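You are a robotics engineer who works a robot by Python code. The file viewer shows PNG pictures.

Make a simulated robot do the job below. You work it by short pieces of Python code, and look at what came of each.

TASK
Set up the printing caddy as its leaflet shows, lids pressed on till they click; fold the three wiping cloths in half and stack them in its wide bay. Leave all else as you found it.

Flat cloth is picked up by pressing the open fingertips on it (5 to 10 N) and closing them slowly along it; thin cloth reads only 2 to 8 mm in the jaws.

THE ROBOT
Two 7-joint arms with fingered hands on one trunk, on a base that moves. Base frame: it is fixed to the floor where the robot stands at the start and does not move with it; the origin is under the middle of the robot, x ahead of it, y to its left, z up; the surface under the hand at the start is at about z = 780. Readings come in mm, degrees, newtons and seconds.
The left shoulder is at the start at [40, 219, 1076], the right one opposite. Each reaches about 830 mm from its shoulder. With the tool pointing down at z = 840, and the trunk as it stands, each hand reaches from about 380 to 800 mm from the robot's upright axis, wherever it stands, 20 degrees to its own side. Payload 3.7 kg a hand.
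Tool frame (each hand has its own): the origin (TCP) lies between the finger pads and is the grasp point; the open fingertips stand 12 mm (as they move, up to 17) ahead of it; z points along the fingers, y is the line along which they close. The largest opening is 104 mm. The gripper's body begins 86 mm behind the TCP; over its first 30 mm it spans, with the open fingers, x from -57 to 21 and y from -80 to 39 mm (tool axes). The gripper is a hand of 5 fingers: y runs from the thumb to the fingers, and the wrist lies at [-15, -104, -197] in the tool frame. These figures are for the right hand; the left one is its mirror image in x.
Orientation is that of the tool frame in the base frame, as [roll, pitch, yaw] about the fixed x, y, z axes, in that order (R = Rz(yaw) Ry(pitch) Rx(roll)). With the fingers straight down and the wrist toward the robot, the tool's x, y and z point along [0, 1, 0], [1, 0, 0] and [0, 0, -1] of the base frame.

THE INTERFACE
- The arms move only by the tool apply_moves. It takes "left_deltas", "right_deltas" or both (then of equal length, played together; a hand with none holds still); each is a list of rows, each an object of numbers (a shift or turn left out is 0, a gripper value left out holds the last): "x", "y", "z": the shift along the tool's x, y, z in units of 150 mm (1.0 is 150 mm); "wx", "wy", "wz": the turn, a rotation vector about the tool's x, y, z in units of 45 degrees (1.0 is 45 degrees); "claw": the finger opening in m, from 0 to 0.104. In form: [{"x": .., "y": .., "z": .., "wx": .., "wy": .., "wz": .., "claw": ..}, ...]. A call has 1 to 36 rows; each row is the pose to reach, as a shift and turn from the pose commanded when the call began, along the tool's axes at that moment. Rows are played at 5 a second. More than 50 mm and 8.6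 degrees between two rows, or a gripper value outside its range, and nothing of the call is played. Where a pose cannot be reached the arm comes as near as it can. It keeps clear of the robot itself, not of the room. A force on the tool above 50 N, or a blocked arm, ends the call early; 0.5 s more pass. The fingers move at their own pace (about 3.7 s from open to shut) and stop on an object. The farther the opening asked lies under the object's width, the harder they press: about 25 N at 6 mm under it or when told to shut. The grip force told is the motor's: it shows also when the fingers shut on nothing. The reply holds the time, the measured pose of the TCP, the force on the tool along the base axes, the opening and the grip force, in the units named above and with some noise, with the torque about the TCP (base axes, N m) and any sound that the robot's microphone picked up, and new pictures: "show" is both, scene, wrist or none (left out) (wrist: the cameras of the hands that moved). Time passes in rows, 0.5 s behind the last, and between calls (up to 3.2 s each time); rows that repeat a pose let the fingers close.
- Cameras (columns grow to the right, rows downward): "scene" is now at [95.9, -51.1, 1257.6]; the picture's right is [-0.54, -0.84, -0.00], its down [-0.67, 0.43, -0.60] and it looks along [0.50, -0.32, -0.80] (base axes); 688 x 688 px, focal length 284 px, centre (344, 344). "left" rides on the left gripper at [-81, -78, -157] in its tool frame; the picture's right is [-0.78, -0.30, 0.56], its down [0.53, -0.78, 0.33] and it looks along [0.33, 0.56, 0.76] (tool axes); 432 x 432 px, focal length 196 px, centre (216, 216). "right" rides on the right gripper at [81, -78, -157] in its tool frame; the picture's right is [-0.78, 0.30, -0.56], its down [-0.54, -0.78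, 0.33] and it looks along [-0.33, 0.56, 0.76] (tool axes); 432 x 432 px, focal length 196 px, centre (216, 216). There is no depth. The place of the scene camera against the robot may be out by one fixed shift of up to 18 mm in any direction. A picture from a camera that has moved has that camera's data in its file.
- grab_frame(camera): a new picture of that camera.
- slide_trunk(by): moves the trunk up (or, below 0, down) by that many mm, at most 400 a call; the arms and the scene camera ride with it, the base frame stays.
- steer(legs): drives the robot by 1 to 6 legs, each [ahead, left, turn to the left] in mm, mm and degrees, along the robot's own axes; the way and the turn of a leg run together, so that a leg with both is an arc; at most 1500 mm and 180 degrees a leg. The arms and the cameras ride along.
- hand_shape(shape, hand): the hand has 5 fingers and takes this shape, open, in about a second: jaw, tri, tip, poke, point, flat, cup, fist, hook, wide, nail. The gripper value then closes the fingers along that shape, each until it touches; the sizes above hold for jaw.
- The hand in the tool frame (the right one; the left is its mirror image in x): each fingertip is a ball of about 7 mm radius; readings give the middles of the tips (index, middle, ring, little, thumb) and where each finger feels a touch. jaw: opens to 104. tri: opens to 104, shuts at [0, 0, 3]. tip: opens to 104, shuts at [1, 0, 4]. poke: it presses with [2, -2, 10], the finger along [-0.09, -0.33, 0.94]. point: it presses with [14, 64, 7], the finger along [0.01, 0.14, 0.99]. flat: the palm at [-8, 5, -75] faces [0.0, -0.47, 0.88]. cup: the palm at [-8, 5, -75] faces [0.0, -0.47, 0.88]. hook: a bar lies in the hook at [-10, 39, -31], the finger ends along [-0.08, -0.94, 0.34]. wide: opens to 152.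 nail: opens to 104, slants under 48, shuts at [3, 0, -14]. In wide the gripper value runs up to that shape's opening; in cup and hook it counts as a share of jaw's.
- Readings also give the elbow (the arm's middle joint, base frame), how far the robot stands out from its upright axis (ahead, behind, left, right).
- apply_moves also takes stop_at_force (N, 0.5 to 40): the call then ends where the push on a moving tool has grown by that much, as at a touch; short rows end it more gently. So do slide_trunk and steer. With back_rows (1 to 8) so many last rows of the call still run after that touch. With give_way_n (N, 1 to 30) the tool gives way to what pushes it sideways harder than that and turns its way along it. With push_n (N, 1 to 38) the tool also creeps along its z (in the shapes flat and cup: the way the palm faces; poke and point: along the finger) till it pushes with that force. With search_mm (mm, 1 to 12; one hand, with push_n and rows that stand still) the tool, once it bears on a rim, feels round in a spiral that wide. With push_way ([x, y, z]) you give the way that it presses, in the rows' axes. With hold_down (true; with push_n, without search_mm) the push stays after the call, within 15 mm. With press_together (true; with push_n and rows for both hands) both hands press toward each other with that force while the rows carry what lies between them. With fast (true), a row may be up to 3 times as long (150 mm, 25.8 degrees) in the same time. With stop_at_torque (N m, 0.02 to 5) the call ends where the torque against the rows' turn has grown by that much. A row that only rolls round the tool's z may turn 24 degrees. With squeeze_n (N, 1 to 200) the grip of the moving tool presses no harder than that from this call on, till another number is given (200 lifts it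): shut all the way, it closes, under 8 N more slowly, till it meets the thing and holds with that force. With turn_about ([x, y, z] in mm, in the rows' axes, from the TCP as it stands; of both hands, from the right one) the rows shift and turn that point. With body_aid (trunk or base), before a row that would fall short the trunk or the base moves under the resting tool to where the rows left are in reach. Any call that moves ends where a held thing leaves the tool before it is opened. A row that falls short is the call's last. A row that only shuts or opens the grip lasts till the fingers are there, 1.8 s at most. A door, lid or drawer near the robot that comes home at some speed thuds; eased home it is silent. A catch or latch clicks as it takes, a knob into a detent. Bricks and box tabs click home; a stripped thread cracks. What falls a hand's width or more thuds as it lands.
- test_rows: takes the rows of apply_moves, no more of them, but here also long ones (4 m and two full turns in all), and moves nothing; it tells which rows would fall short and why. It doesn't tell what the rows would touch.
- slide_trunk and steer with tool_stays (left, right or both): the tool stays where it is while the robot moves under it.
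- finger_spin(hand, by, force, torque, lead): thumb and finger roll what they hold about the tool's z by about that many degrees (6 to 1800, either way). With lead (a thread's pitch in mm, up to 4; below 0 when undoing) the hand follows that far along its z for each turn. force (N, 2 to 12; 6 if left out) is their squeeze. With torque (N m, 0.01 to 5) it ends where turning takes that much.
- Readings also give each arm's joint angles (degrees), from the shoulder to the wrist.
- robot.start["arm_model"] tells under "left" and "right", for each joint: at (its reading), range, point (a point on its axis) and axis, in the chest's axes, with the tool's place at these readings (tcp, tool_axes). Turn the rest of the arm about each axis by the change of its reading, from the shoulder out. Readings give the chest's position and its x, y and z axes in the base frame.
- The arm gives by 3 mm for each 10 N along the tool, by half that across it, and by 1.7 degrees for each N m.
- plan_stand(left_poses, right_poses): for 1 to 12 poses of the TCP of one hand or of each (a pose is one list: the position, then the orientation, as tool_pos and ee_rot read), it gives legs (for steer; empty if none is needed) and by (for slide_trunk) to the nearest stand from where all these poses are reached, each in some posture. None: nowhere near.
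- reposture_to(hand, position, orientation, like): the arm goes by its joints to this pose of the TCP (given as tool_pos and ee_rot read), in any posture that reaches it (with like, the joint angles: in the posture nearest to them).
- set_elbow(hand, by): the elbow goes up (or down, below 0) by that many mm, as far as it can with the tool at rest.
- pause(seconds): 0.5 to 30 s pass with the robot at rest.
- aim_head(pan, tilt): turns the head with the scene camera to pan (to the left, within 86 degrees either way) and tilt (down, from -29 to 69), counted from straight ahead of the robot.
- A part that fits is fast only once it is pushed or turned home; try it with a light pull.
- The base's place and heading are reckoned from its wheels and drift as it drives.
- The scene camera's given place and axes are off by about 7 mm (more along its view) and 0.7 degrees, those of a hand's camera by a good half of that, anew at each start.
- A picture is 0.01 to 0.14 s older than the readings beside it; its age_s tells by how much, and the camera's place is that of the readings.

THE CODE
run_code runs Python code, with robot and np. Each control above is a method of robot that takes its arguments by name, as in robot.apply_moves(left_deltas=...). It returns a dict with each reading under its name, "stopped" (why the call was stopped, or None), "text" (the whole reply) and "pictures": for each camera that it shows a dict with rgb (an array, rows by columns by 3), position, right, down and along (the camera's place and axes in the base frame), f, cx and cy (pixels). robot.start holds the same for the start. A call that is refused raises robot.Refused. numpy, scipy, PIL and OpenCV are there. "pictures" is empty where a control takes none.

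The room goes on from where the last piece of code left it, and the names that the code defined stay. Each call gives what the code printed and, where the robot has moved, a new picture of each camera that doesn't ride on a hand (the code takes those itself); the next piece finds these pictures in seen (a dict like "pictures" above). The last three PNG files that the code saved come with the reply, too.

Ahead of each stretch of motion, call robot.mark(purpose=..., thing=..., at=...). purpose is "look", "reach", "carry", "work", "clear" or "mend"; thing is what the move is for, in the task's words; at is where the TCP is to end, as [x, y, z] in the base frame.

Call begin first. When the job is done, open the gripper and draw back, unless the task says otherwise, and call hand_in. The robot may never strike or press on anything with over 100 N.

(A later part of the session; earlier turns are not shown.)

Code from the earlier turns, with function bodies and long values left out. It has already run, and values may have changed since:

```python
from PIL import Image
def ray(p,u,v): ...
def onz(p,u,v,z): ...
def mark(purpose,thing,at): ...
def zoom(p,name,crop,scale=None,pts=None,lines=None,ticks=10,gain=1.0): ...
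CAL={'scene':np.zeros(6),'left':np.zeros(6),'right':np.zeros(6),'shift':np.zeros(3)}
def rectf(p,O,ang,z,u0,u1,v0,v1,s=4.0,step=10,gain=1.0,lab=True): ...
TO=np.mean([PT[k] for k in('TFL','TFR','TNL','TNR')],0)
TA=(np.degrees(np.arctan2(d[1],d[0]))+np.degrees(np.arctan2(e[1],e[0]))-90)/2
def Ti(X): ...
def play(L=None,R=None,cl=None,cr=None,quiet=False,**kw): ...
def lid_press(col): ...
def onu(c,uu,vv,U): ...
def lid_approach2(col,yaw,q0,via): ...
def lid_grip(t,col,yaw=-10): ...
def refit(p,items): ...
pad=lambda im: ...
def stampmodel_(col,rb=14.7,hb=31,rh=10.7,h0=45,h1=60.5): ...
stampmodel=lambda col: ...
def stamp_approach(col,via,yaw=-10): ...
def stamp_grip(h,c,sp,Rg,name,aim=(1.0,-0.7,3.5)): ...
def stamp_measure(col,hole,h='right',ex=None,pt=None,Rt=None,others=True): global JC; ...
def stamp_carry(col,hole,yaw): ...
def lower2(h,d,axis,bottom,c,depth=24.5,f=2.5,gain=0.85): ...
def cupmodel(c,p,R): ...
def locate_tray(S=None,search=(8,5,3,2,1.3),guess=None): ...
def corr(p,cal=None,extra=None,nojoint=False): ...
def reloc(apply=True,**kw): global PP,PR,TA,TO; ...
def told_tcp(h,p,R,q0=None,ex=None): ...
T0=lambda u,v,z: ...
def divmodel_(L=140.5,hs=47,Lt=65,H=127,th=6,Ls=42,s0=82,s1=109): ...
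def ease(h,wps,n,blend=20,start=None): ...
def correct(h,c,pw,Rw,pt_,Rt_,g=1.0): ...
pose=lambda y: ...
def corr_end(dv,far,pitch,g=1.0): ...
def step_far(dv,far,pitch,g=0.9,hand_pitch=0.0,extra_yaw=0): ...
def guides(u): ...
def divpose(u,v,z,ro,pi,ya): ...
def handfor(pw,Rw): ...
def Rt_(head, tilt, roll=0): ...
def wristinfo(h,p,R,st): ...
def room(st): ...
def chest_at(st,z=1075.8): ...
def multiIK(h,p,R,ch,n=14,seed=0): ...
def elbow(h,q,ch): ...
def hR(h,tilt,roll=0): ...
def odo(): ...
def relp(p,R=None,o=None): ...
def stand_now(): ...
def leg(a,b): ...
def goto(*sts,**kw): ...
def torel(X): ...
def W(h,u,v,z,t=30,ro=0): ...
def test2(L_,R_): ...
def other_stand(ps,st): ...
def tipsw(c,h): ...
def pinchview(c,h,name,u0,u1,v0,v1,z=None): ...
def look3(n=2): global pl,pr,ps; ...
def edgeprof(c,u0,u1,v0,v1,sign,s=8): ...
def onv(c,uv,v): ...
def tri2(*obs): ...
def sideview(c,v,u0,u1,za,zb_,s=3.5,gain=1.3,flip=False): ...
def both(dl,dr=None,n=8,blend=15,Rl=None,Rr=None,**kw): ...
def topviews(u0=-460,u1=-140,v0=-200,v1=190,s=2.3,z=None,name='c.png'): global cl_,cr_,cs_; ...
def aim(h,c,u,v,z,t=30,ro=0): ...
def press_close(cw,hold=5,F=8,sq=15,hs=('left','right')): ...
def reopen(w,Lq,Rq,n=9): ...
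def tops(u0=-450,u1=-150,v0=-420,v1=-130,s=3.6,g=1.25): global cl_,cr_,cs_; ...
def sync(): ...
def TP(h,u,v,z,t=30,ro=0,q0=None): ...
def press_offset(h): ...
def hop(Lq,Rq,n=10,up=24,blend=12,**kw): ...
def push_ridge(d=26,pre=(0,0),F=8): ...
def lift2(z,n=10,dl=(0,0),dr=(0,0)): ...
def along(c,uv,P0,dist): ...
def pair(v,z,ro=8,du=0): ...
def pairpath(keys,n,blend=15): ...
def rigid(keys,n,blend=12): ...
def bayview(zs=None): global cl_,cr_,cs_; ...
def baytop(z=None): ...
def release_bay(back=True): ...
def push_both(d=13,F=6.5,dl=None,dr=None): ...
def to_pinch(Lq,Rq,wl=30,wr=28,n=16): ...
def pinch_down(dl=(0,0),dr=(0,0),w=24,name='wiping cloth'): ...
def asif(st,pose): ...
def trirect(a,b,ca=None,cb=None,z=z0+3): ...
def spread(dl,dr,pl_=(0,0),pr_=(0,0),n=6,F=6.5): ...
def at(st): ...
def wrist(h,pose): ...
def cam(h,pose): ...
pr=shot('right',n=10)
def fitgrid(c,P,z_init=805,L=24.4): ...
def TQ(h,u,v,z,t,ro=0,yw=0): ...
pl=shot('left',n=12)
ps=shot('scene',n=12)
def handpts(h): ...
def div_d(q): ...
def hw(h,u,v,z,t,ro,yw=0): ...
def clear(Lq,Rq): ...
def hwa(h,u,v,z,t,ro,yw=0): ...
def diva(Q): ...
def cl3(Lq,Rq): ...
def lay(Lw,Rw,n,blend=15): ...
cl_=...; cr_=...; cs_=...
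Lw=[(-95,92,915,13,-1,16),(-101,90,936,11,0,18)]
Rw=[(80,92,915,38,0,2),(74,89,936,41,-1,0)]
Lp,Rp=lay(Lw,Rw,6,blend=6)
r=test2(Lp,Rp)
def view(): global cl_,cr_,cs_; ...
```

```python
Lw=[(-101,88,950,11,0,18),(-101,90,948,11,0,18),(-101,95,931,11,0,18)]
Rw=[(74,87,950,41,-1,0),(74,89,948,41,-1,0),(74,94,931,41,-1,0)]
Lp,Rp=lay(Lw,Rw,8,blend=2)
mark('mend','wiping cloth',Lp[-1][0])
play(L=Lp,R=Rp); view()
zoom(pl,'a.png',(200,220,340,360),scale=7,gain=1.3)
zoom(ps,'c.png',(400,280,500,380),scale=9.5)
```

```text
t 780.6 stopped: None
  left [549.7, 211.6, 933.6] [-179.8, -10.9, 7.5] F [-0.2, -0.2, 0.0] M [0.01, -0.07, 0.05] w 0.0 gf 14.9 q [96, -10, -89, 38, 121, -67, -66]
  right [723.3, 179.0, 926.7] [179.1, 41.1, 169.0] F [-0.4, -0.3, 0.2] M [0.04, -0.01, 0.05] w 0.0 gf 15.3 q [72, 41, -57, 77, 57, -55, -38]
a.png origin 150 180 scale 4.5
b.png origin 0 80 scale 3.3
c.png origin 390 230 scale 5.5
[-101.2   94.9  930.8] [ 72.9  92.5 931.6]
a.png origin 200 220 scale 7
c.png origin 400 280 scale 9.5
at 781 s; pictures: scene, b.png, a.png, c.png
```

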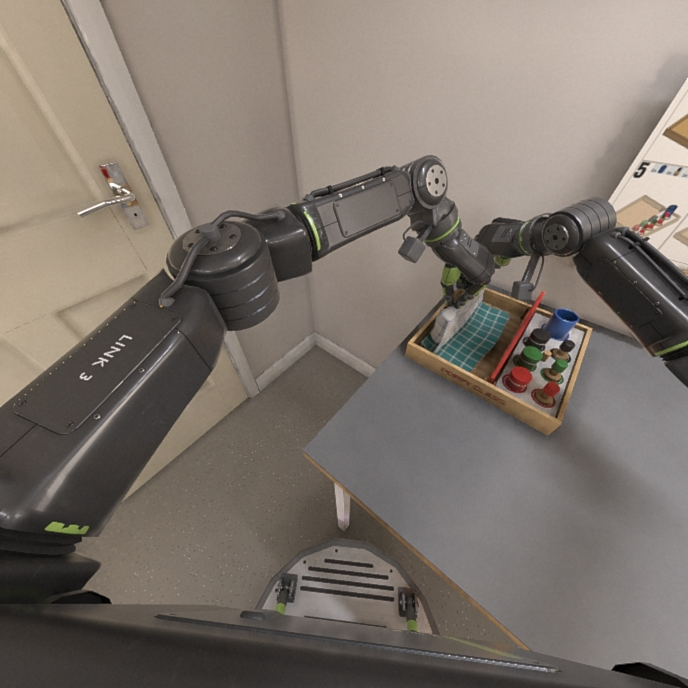

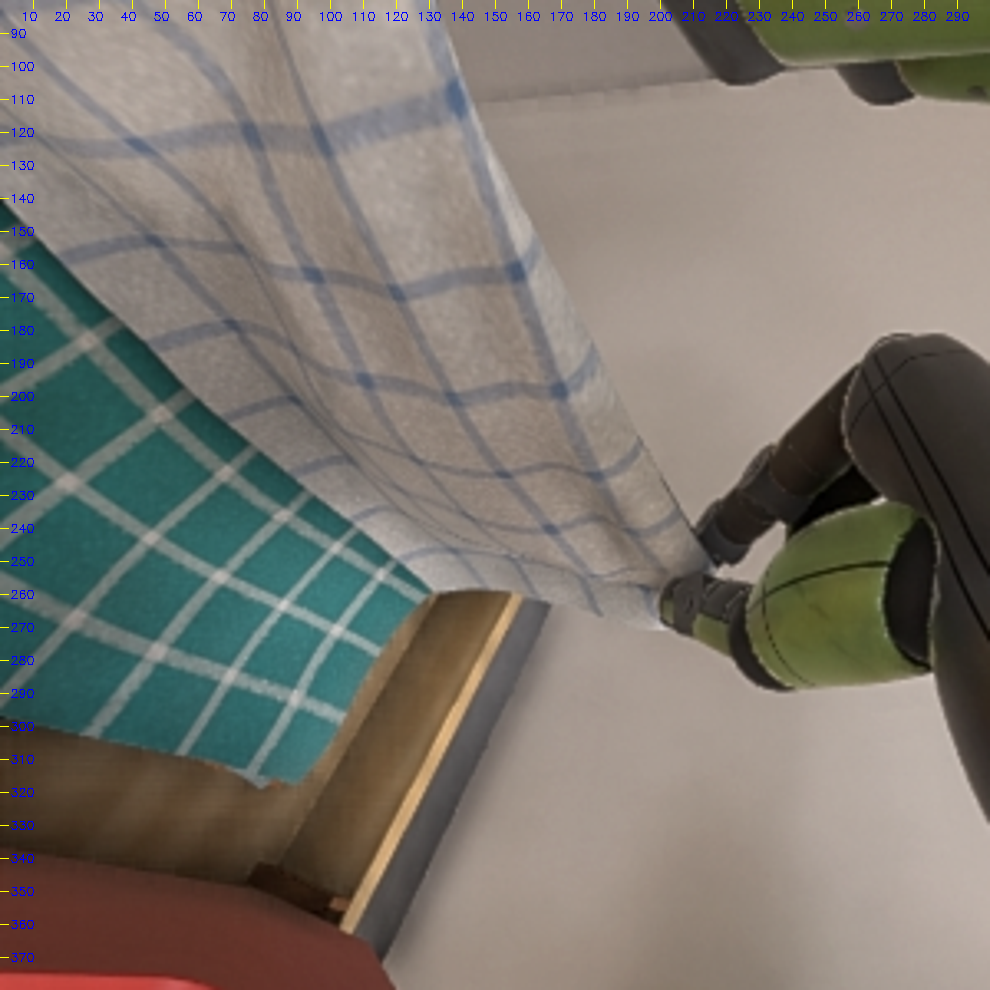

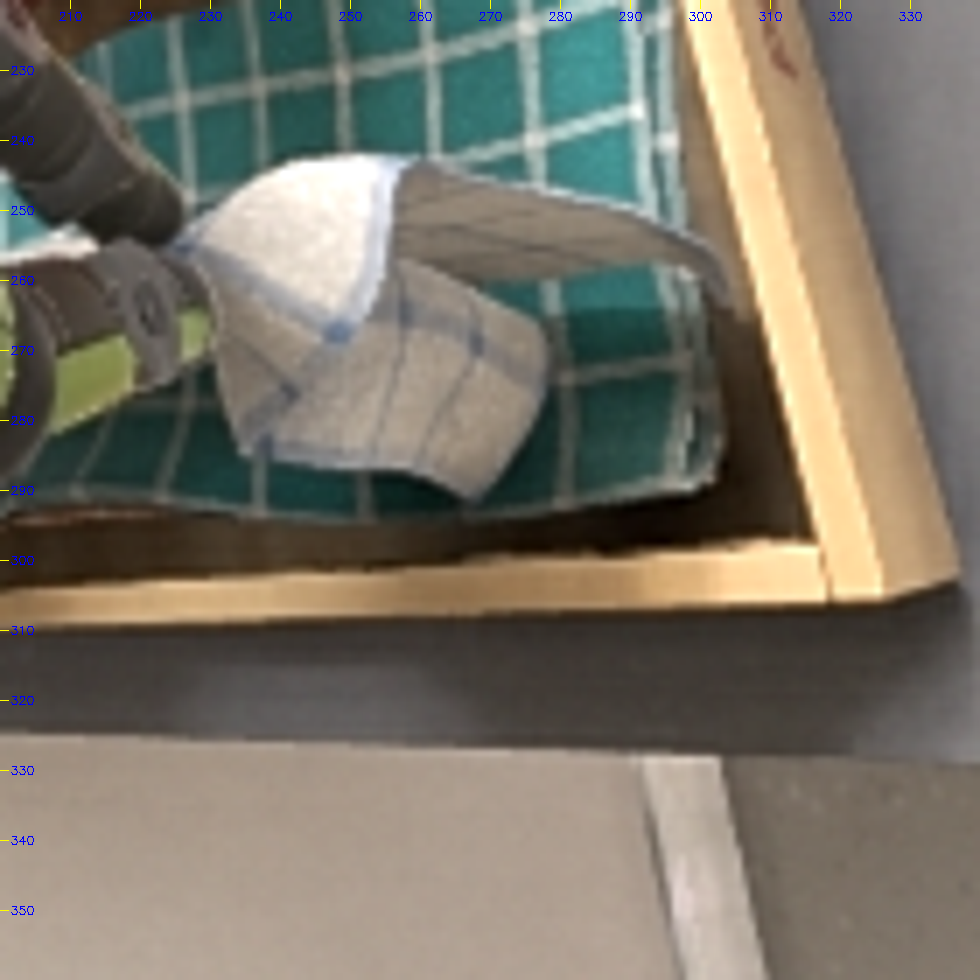

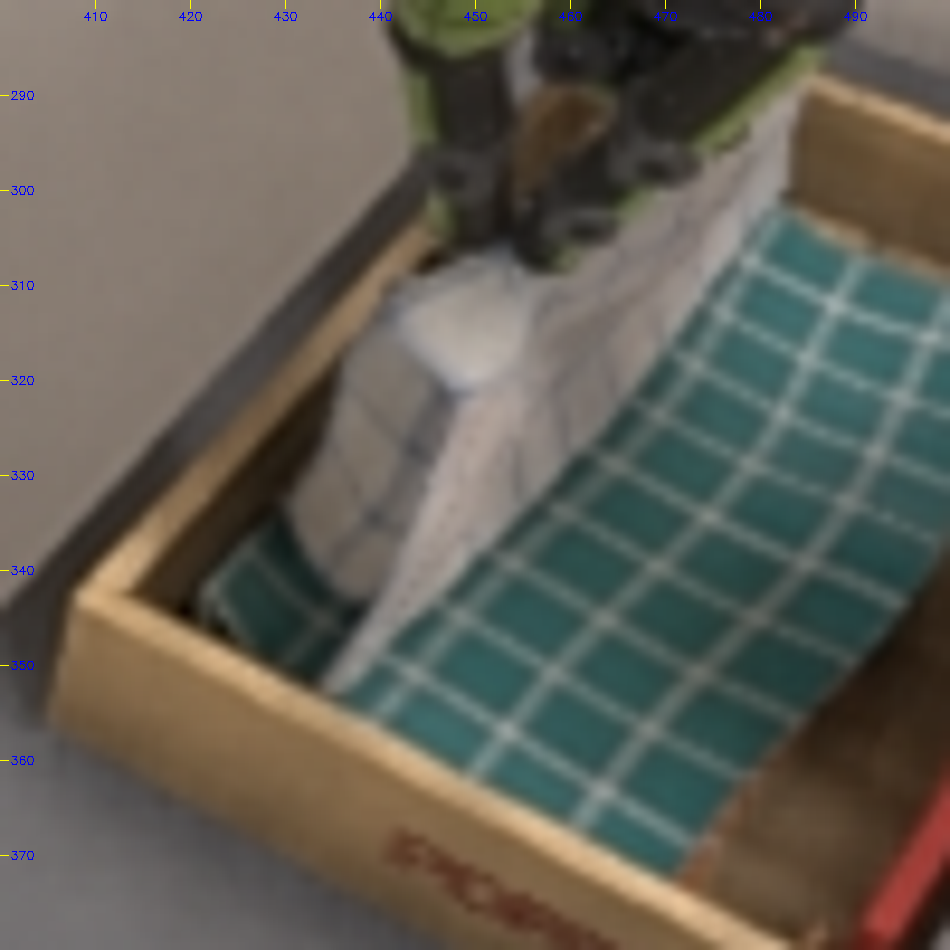

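```python
Lw=[(-103,111,930,11,0,18),(-85,114,930,13,0,17),(-67,120,931,17,0,15)]
Rw=[(72,108,930,41,-1,0),(90,109,930,40,-1,2),(108,112,931,39,0,3)]
print([np.round(cl3(a,b)).tolist() for a,b in zip(Lw,Rw)])
Lp,Rp=lay(Lw,Rw,9,blend=4)
r=test2(Lp,Rp)
if 'every row is in reach' in r['text']:
    mark('mend','wiping cloth',Lp[-1][0])
    play(L=Lp,R=Rp); view()
    zoom(pl,'a.png',(160,190,340,370),scale=5.5,gain=1.3)
    zoom(ps,'c.png',(395,260,505,370),scale=9)
```

```text
[[121.0, 83.0, 18.0], [116.0, 67.0, 27.0], [114.0, 72.0, 33.0]]
every row is in reach
left fingertips at the last pose, as now bent (base frame): [[587.0, 226.0, 929.0], [578.0, 232.0, 992.0], [591.0, 236.0, 1003.0], [601.0, 238.0, 1012.0], [588.0, 239.0, 930.0]]
right fingertips at the last pose, as now bent (base frame): [[761.0, 195.0, 922.0], [729.0, 193.0, 978.0], [737.0, 190.0, 993.0], [743.0, 188.0, 1004.0], [761.0, 182.0, 923.0]]
t 784.1 stopped: None
  left [588.3, 229.9, 933.2] [-180.0, -17.2, 4.7] F [0.0, -0.2, 0.2] M [0.03, 0.0, 0.02] w 0.0 gf 15.0 q [95, -19, -85, 17, 121, -71, -84]
  right [759.5, 191.0, 926.1] [-179.7, 39.1, 172.7] F [-0.5, -0.1, 0.3] M [-0.03, -0.04, 0.0] w 0.0 gf 14.9 q [76, 34, -56, 60, 65, -54, -53]
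a.png origin 150 180 scale 4.5
b.png origin 0 80 scale 3.3
c.png origin 390 230 scale 5.5
[-66.7 119.6 931. ] [106.9 110.8 931. ]
a.png origin 160 190 scale 5.5
c.png origin 395 260 scale 9
at 785 s; pictures: scene, b.png, a.png, c.png
```

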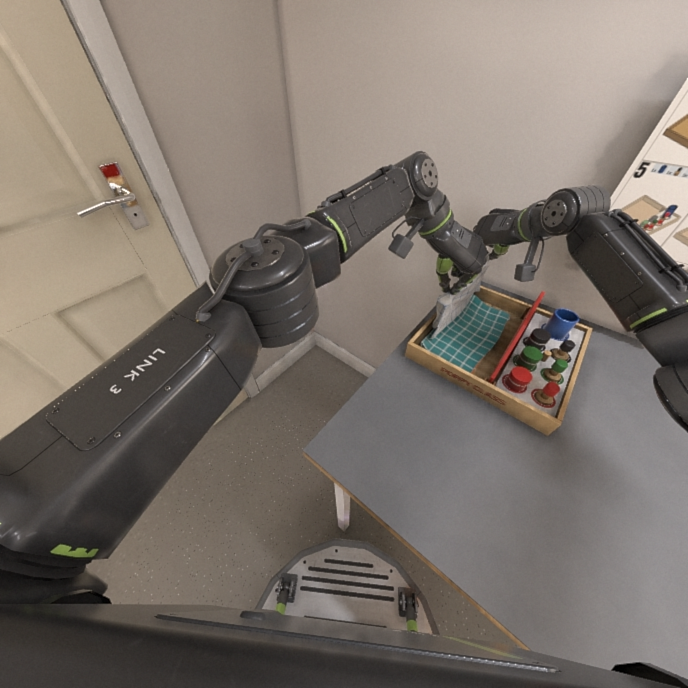

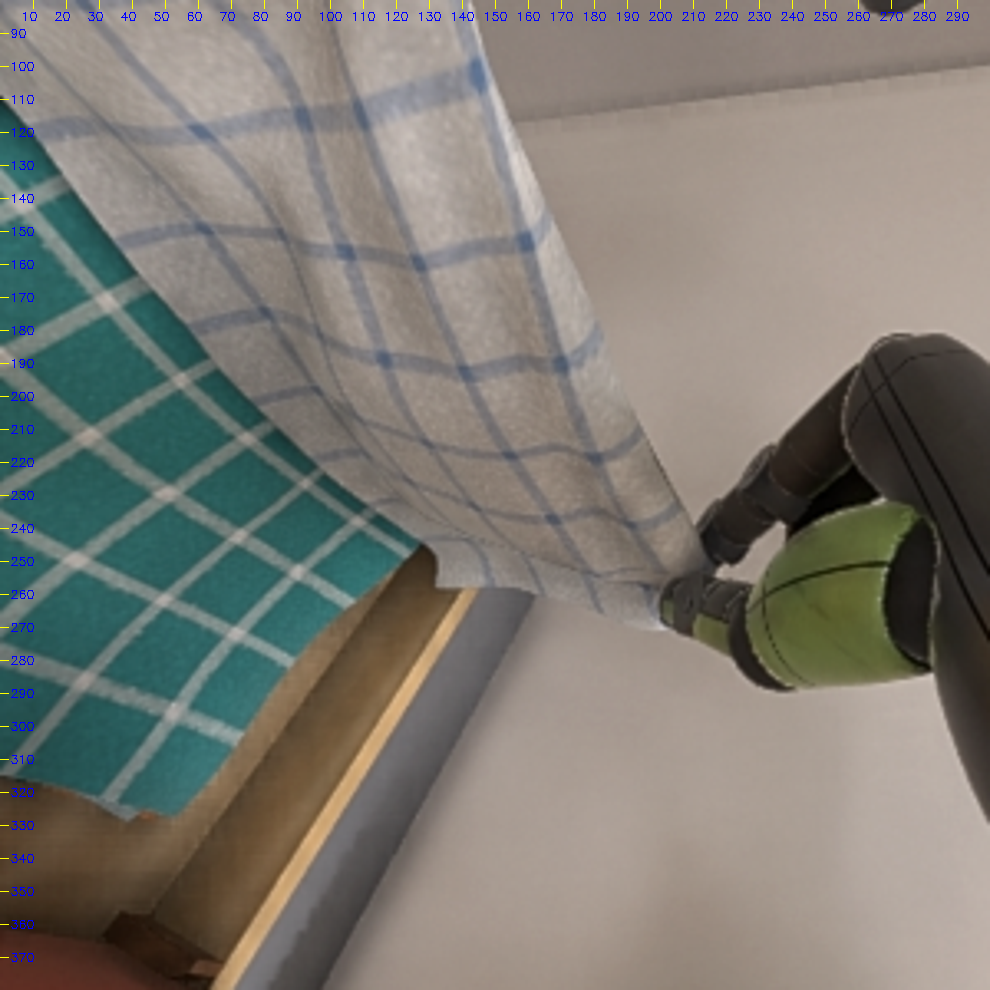

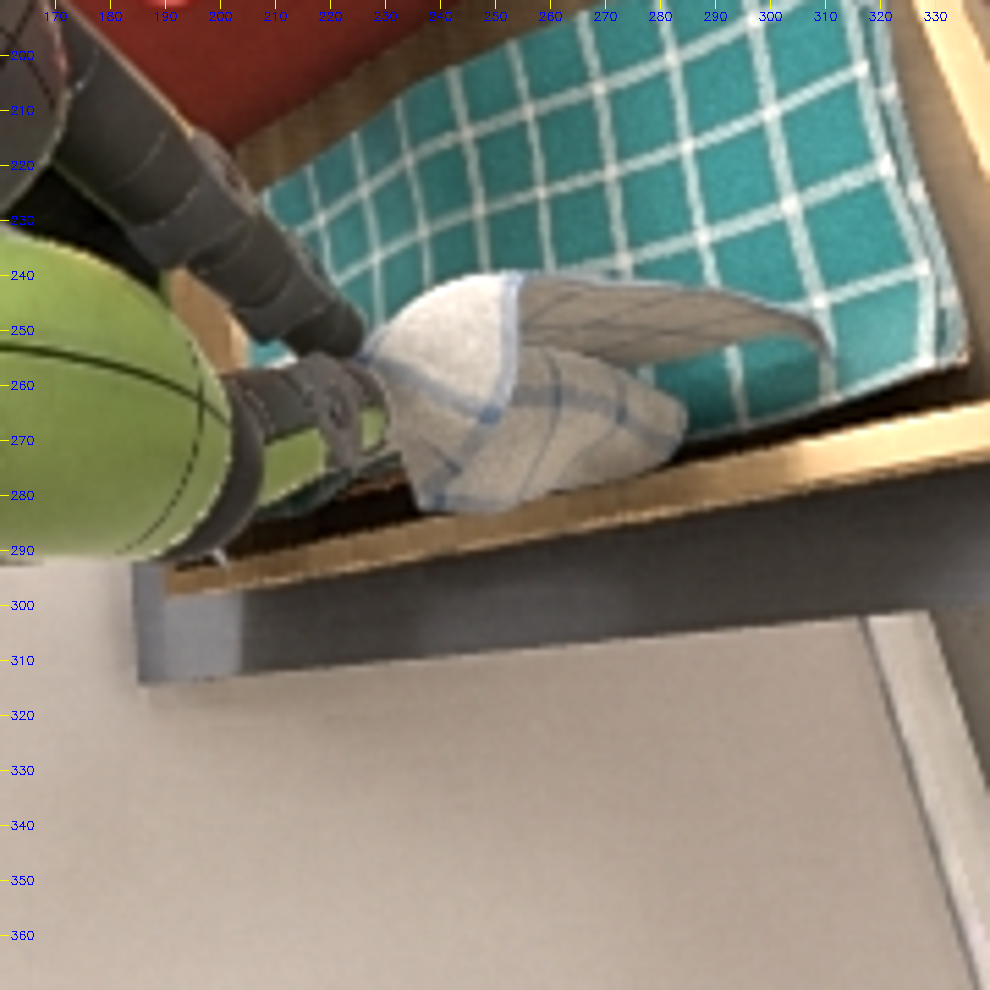

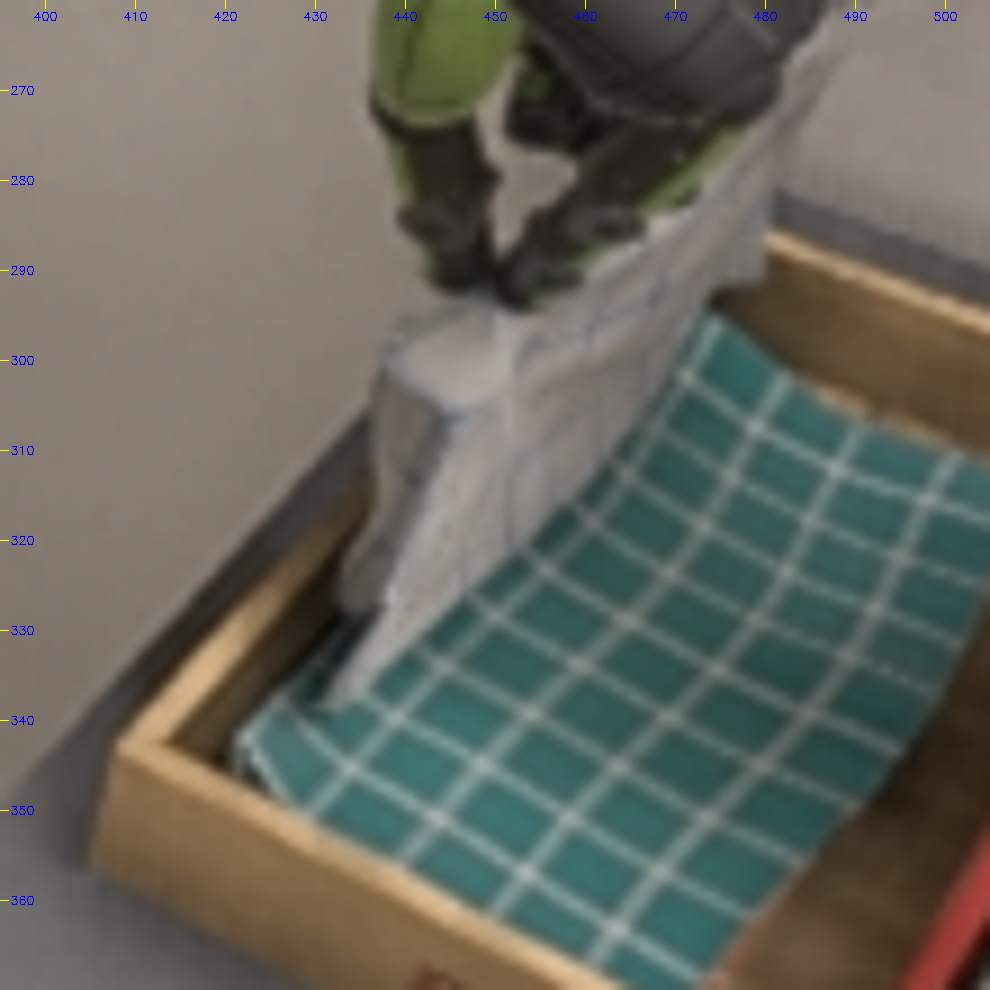

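```python
def onu(c,px,u):
    o,d=ray(c,*px); a=Ti(o); b=Ti(o+d*100); t=(u-a[0])/(b[0]-a[0]); return a+(b-a)*t
print(Ti(cr_['position']))
rows={4:[(35,154),(61,149),(86,151),(105,156),(128,160),(159,153)],5:[(57,180),(80,175),(96,185),(116,188),(142,193),(170,190)],6:[(77,202),(96,197),(108,207),(128,214),(154,218),(181,218)]}
for k,pts in rows.items():
    for du in (0,-6):
        Q=np.array([onu(cr_,p,-67+(k-1)*25+du) for p in pts]); print(k,du,np.round(Q[:,1:]).tolist(),np.round(np.linalg.norm(np.diff(Q,axis=0),axis=1)))
zoom(pr,'b.png',(10,110,210,270),scale=5,gain=1.2)
```

```text
[ -52.7   23.2 1001.6]
4 0 [[134.0, 743.0], [141.0, 778.0], [135.0, 822.0], [125.0, 854.0], [119.0, 884.0], [127.0, 907.0]] [35. 44. 34. 30. 24.]
4 -6 [[123.0, 769.0], [129.0, 800.0], [124.0, 840.0], [115.0, 869.0], [109.0, 896.0], [117.0, 917.0]] [32. 40. 31. 27. 22.]
5 0 [[123.0, 763.0], [132.0, 789.0], [118.0, 828.0], [115.0, 855.0], [111.0, 887.0], [116.0, 911.0]] [29. 41. 28. 32. 24.]
5 -6 [[116.0, 779.0], [124.0, 804.0], [111.0, 840.0], [109.0, 866.0], [105.0, 895.0], [109.0, 917.0]] [27. 38. 26. 30. 23.]
6 0 [[116.0, 775.0], [126.0, 796.0], [113.0, 826.0], [108.0, 857.0], [106.0, 888.0], [110.0, 914.0]] [23. 32. 32. 31. 26.]
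6 -6 [[111.0, 787.0], [120.0, 807.0], [109.0, 835.0], [103.0, 865.0], [102.0, 894.0], [105.0, 918.0]] [22. 30. 30. 29. 25.]
b.png origin 10 110 scale 5
at 785 s; pictures: b.png
```

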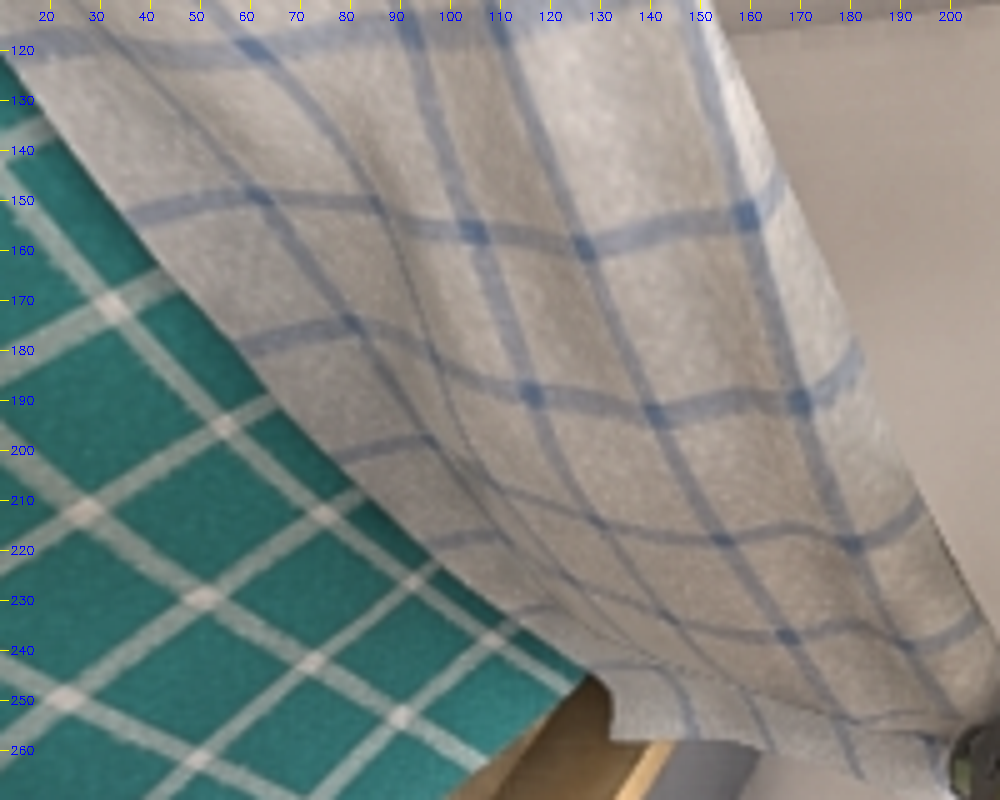

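```python
Lw=[(-78,140,933,18,0,15),(-88,152,933,18,0,15),(-90,132,921,17,-1,15),(-90,106,914,16,-1,15),(-90,83,901,15,0,15)]
Rw=[(97,136,933,38,0,3),(87,151,933,38,0,3),(85,132,921,38,0,3),(85,106,914,36,1,3),(85,84,901,34,3,3)]
print([np.round(cl3(a,b)).tolist() for a,b in zip(Lw,Rw)])
Lp,Rp=lay(Lw,Rw,16,blend=3)
r=test2(Lp,Rp)
if 'every row is in reach' in r['text']:
    mark('carry','wiping cloth',Lp[-1][0])
    play(L=Lp,R=Rp); view()
```

```text
[[138.0, 90.0, 30.0], [154.0, 100.0, 27.0], [130.0, 78.0, 26.0], [104.0, 64.0, 25.0], [79.0, 52.0, 22.0]]
every row is in reach
left fingertips at the last pose, as now bent (base frame): [[558.0, 194.0, 899.0], [551.0, 200.0, 963.0], [565.0, 204.0, 973.0], [575.0, 206.0, 982.0], [558.0, 207.0, 900.0]]
right fingertips at the last pose, as now bent (base frame): [[733.0, 171.0, 892.0], [707.0, 172.0, 950.0], [716.0, 169.0, 965.0], [723.0, 167.0, 975.0], [733.0, 158.0, 894.0]]
t 788.3 stopped: None
  left [558.1, 197.9, 904.0] [-180.0, -15.3, 4.7] F [-0.2, -0.3, 0.3] M [0.03, -0.07, 0.05] w 0.0 gf 14.6 q [92, -11, -89, 40, 118, -62, -70]
  right [731.6, 166.7, 895.9] [-176.0, 34.1, 174.8] F [-0.6, -0.1, 0.0] M [0.02, -0.06, 0.01] w 0.0 gf 14.6 q [73, 38, -57, 67, 67, -58, -50]
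a.png origin 150 180 scale 4.5
b.png origin 0 80 scale 3.3
c.png origin 390 230 scale 5.5
[-90.6  82.9 901.5] [ 83.5  82.1 900.9]
at 789 s; pictures: scene, a.png, b.png, c.png
```

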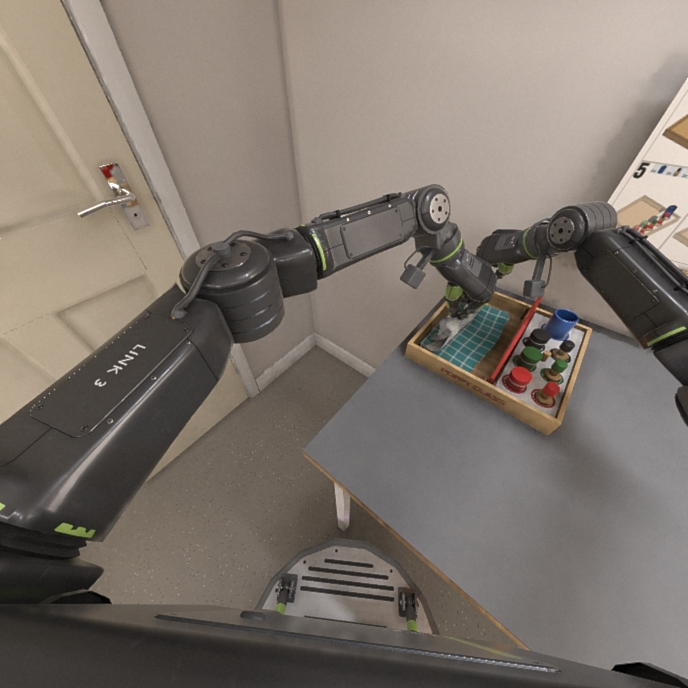

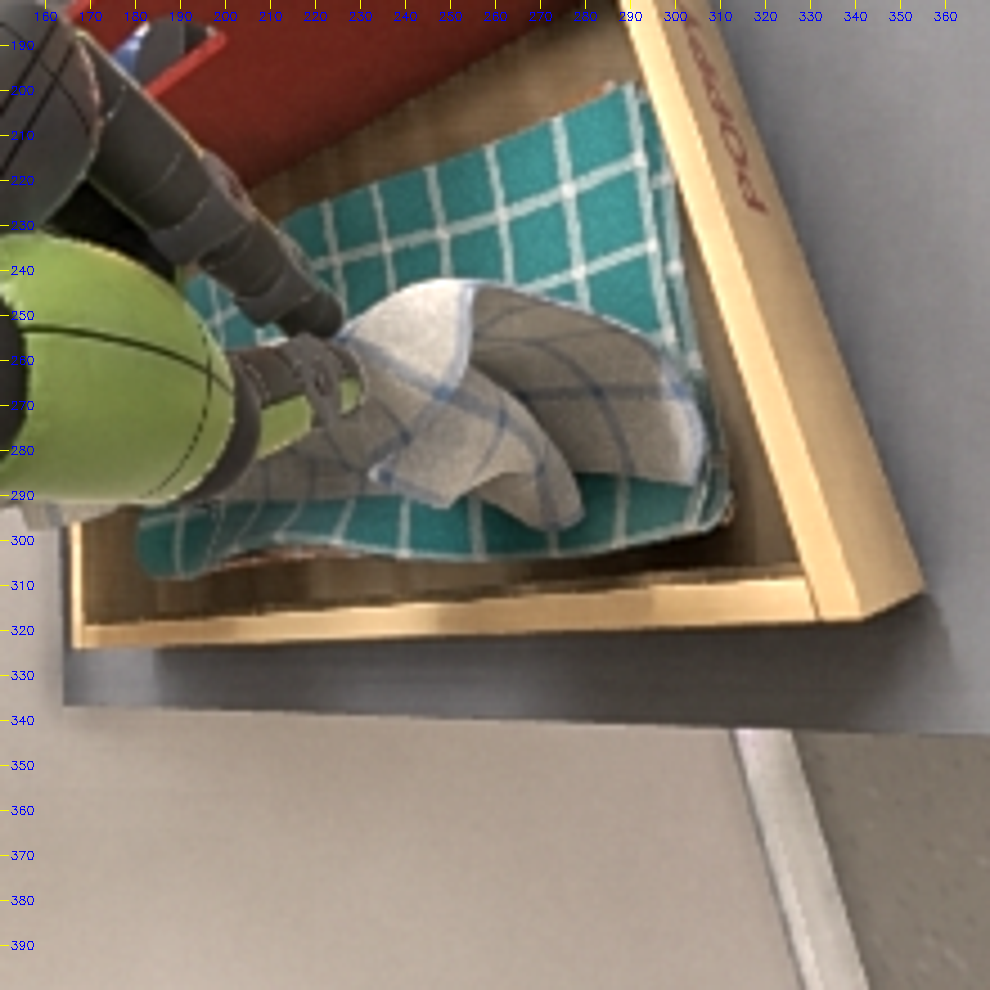

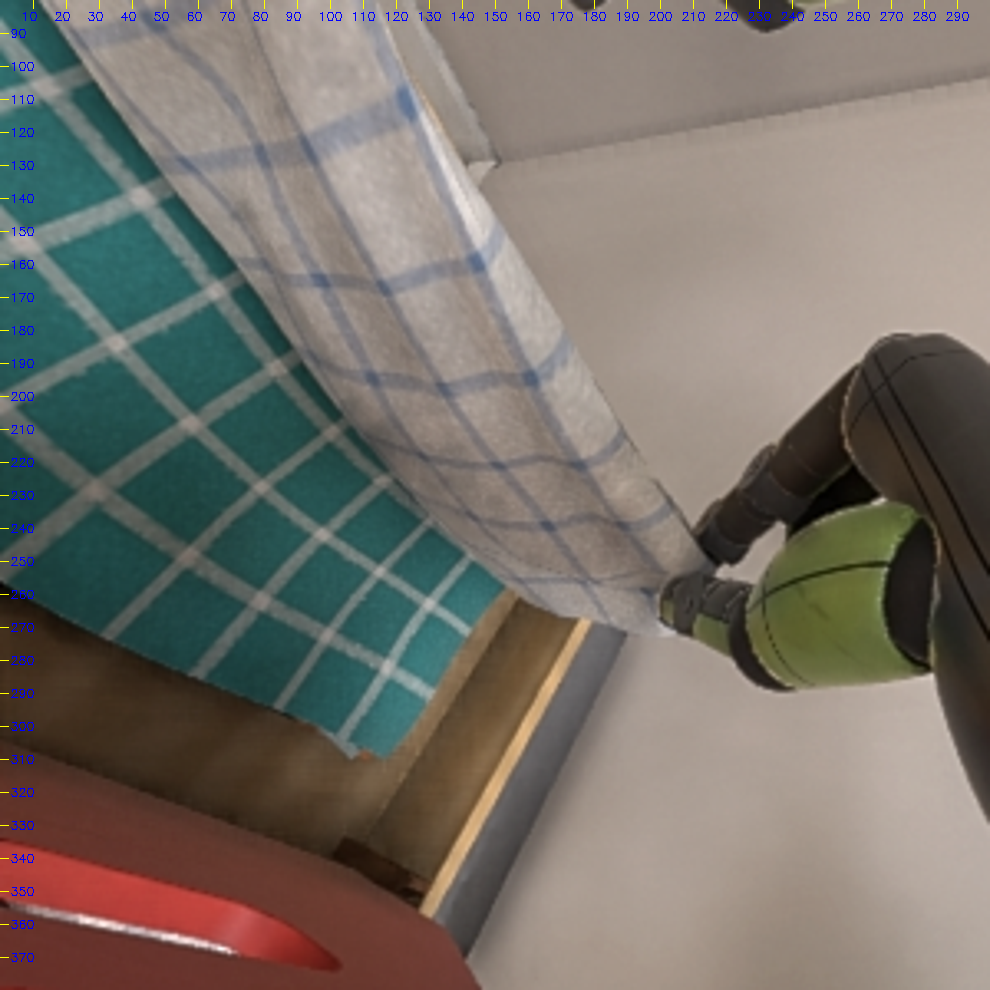

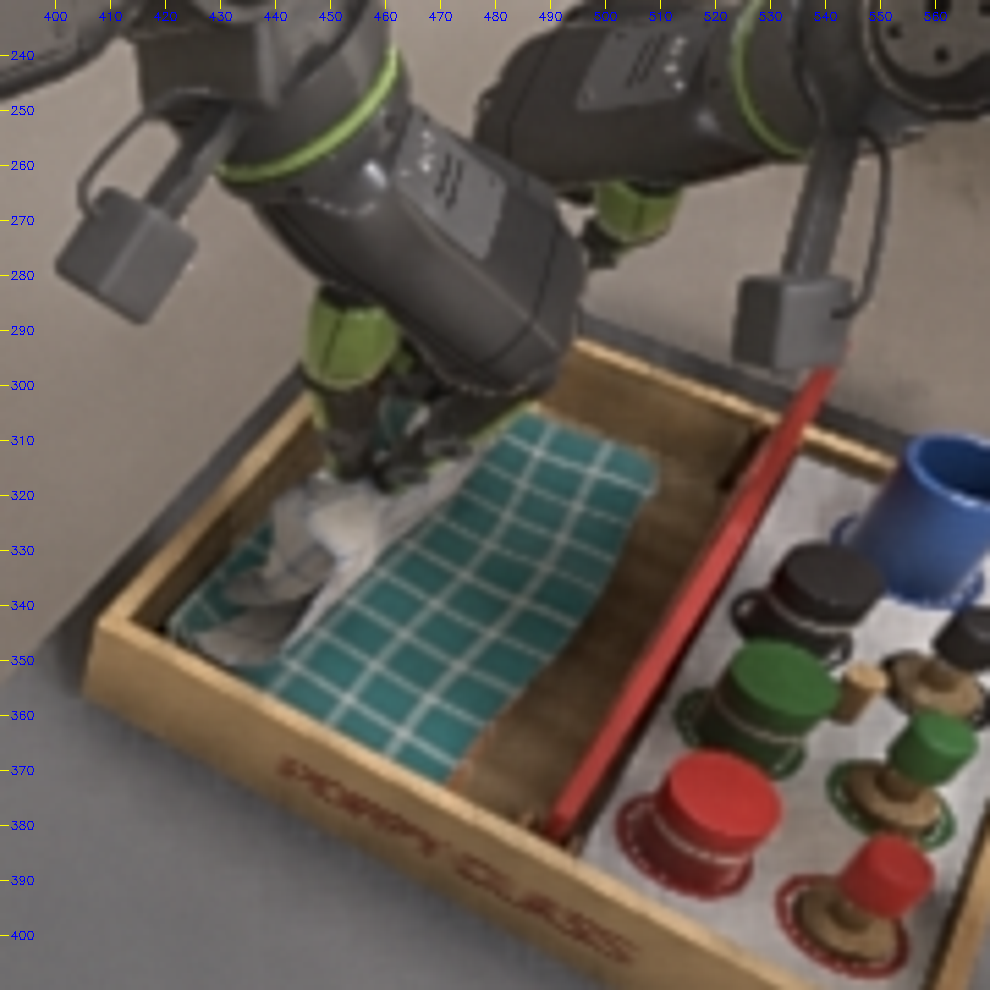

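```python
for z in (802,808): print(z,[np.round(Ti(onz(cl_,*uv,z))).tolist() for uv in ((304,287.5),(280,285),(274,298),(236,290),(215,291),(198,292))])
zoom(pl,'a.png',(145,230,325,340),scale=5.5,gain=1.4)
ims=[rectf(c,TO,TA,803,-160,170,-40,165,s=3,step=20,gain=1.4) for c in (cl_,cr_)]
Image.fromarray(np.hstack(ims)).save('c.png')
for a,b in (((-90,58,874,17,2,13),(85,58,874,28,7,4)),((-90,36,848,19,5,11),(85,36,850,22,12,5)),((-90,28,838,20,9,10),(85,28,840,20,17,5))): print(np.round(cl3(a,b)))
```

```text
802 [[-118.0, 123.0, 802.0], [-89.0, 116.0, 802.0], [-77.0, 129.0, 802.0], [-17.0, 112.0, 802.0], [29.0, 108.0, 802.0], [74.0, 104.0, 802.0]]
808 [[-121.0, 123.0, 808.0], [-93.0, 116.0, 808.0], [-81.0, 129.0, 808.0], [-22.0, 112.0, 808.0], [22.0, 108.0, 808.0], [66.0, 104.0, 808.0]]
a.png origin 145 230 scale 5.5
[47. 36. 23.]
[20. 15. 30.]
[14. 13. 32.]
at 789 s; pictures: a.png, c.png
```

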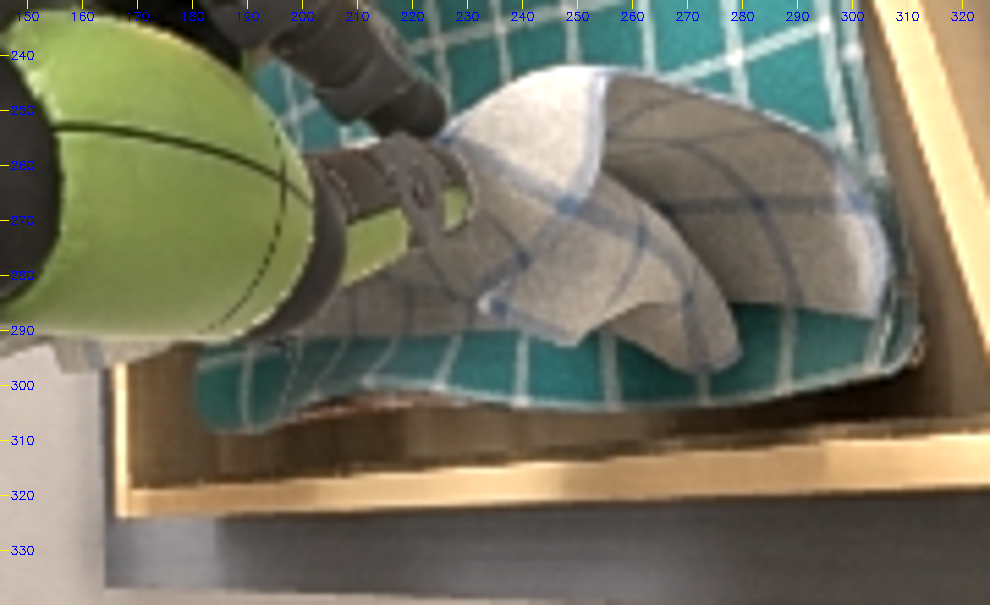

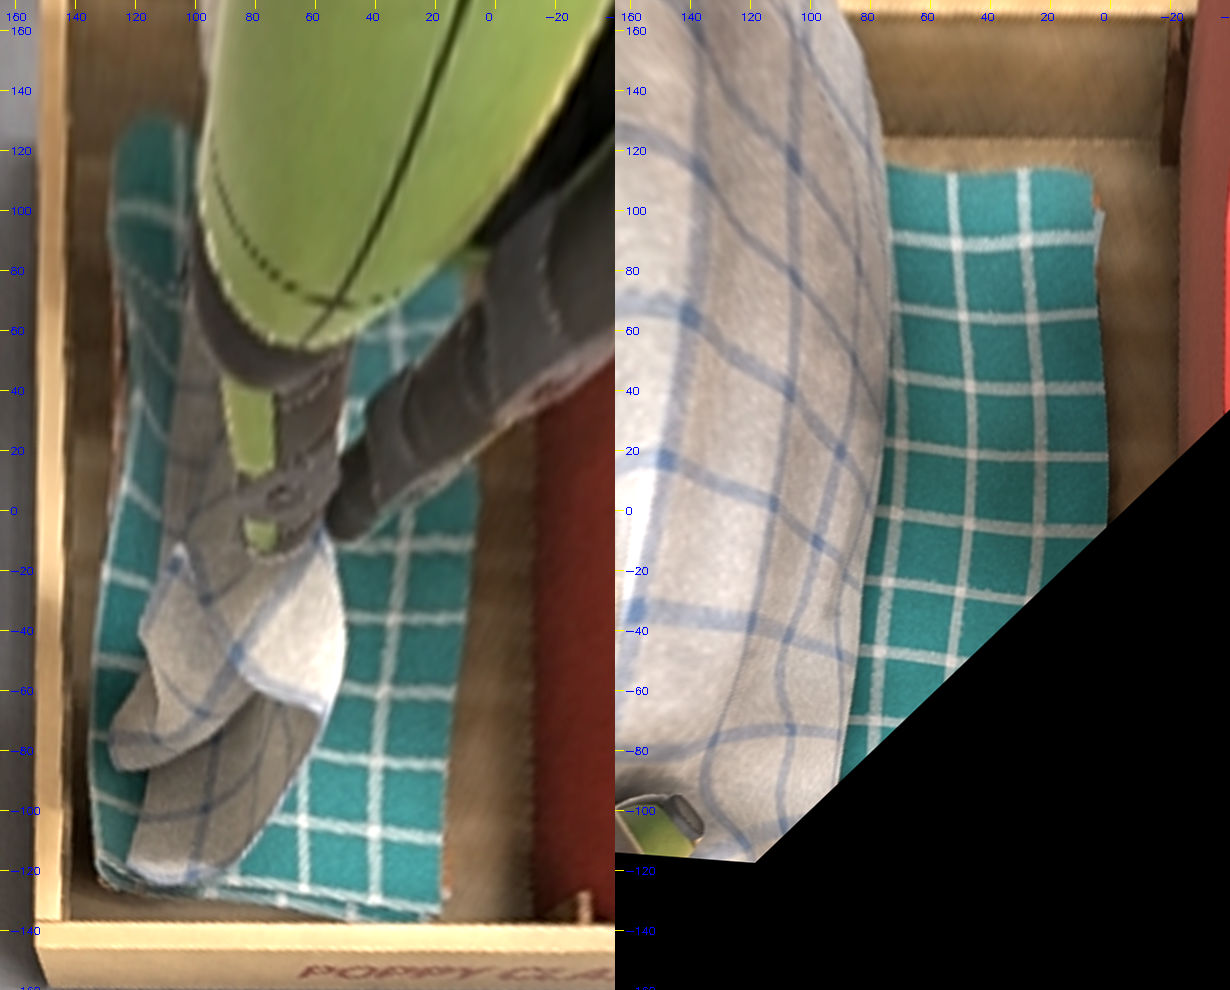

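```python
Lw=[(-90,59,875,17,2,13),(-90,40,852,19,4,11),(-90,31,840,20,7,10)]
Rw=[(85,58,875,29,7,4),(85,38,853,23,12,5),(85,29,842,20,16,5)]
print([np.round(cl3(a,b)).tolist() for a,b in zip(Lw,Rw)])
Lp,Rp=lay(Lw,Rw,9,blend=10)
r=test2(Lp,Rp)
if 'every row is in reach' in r['text']:
    mark('carry','wiping cloth',Lp[-1][0])
    play(L=Lp,R=Rp,stop_at_force=5); view()
    zoom(pl,'a.png',(130,200,340,410),scale=4.7,gain=1.4)
    ims=[rectf(c,TO,TA,803,-160,170,-40,165,s=3,step=20,gain=1.4) for c in (cl_,cr_)]
    Image.fromarray(np.hstack(ims)).save('c.png')
```

```text
[[48.0, 36.0, 24.0], [24.0, 17.0, 28.0], [15.0, 13.0, 32.0]]
every row is in reach
left fingertips at the last pose, as now bent (base frame): [[549.0, 143.0, 839.0], [538.0, 156.0, 901.0], [552.0, 161.0, 911.0], [561.0, 163.0, 921.0], [550.0, 156.0, 838.0]]
right fingertips at the last pose, as now bent (base frame): [[722.0, 115.0, 832.0], [713.0, 128.0, 895.0], [726.0, 128.0, 907.0], [736.0, 128.0, 915.0], [722.0, 102.0, 837.0]]
t 792.6 stopped: None
  left [548.8, 147.4, 842.8] [172.5, -18.8, 2.4] F [0.5, -0.2, 0.2] M [0.0, -0.07, 0.05] w 0.0 gf 15.2 q [83, -11, -89, 44, 118, -51, -77]
  right [722.1, 111.8, 837.3] [-162.5, 17.9, -179.8] F [-1.1, 0.0, 0.0] M [0.03, -0.04, 0.01] w 0.0 gf 14.8 q [76, 33, -60, 47, 73, -72, -61]
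a.png origin 150 180 scale 4.5
b.png origin 0 80 scale 3.3
c.png origin 390 230 scale 5.5
[-91.2  30.9 839.7] [ 84.4  27.  841.6]
a.png origin 130 200 scale 4.7
at 793 s; pictures: scene, b.png, a.png, c.png
```

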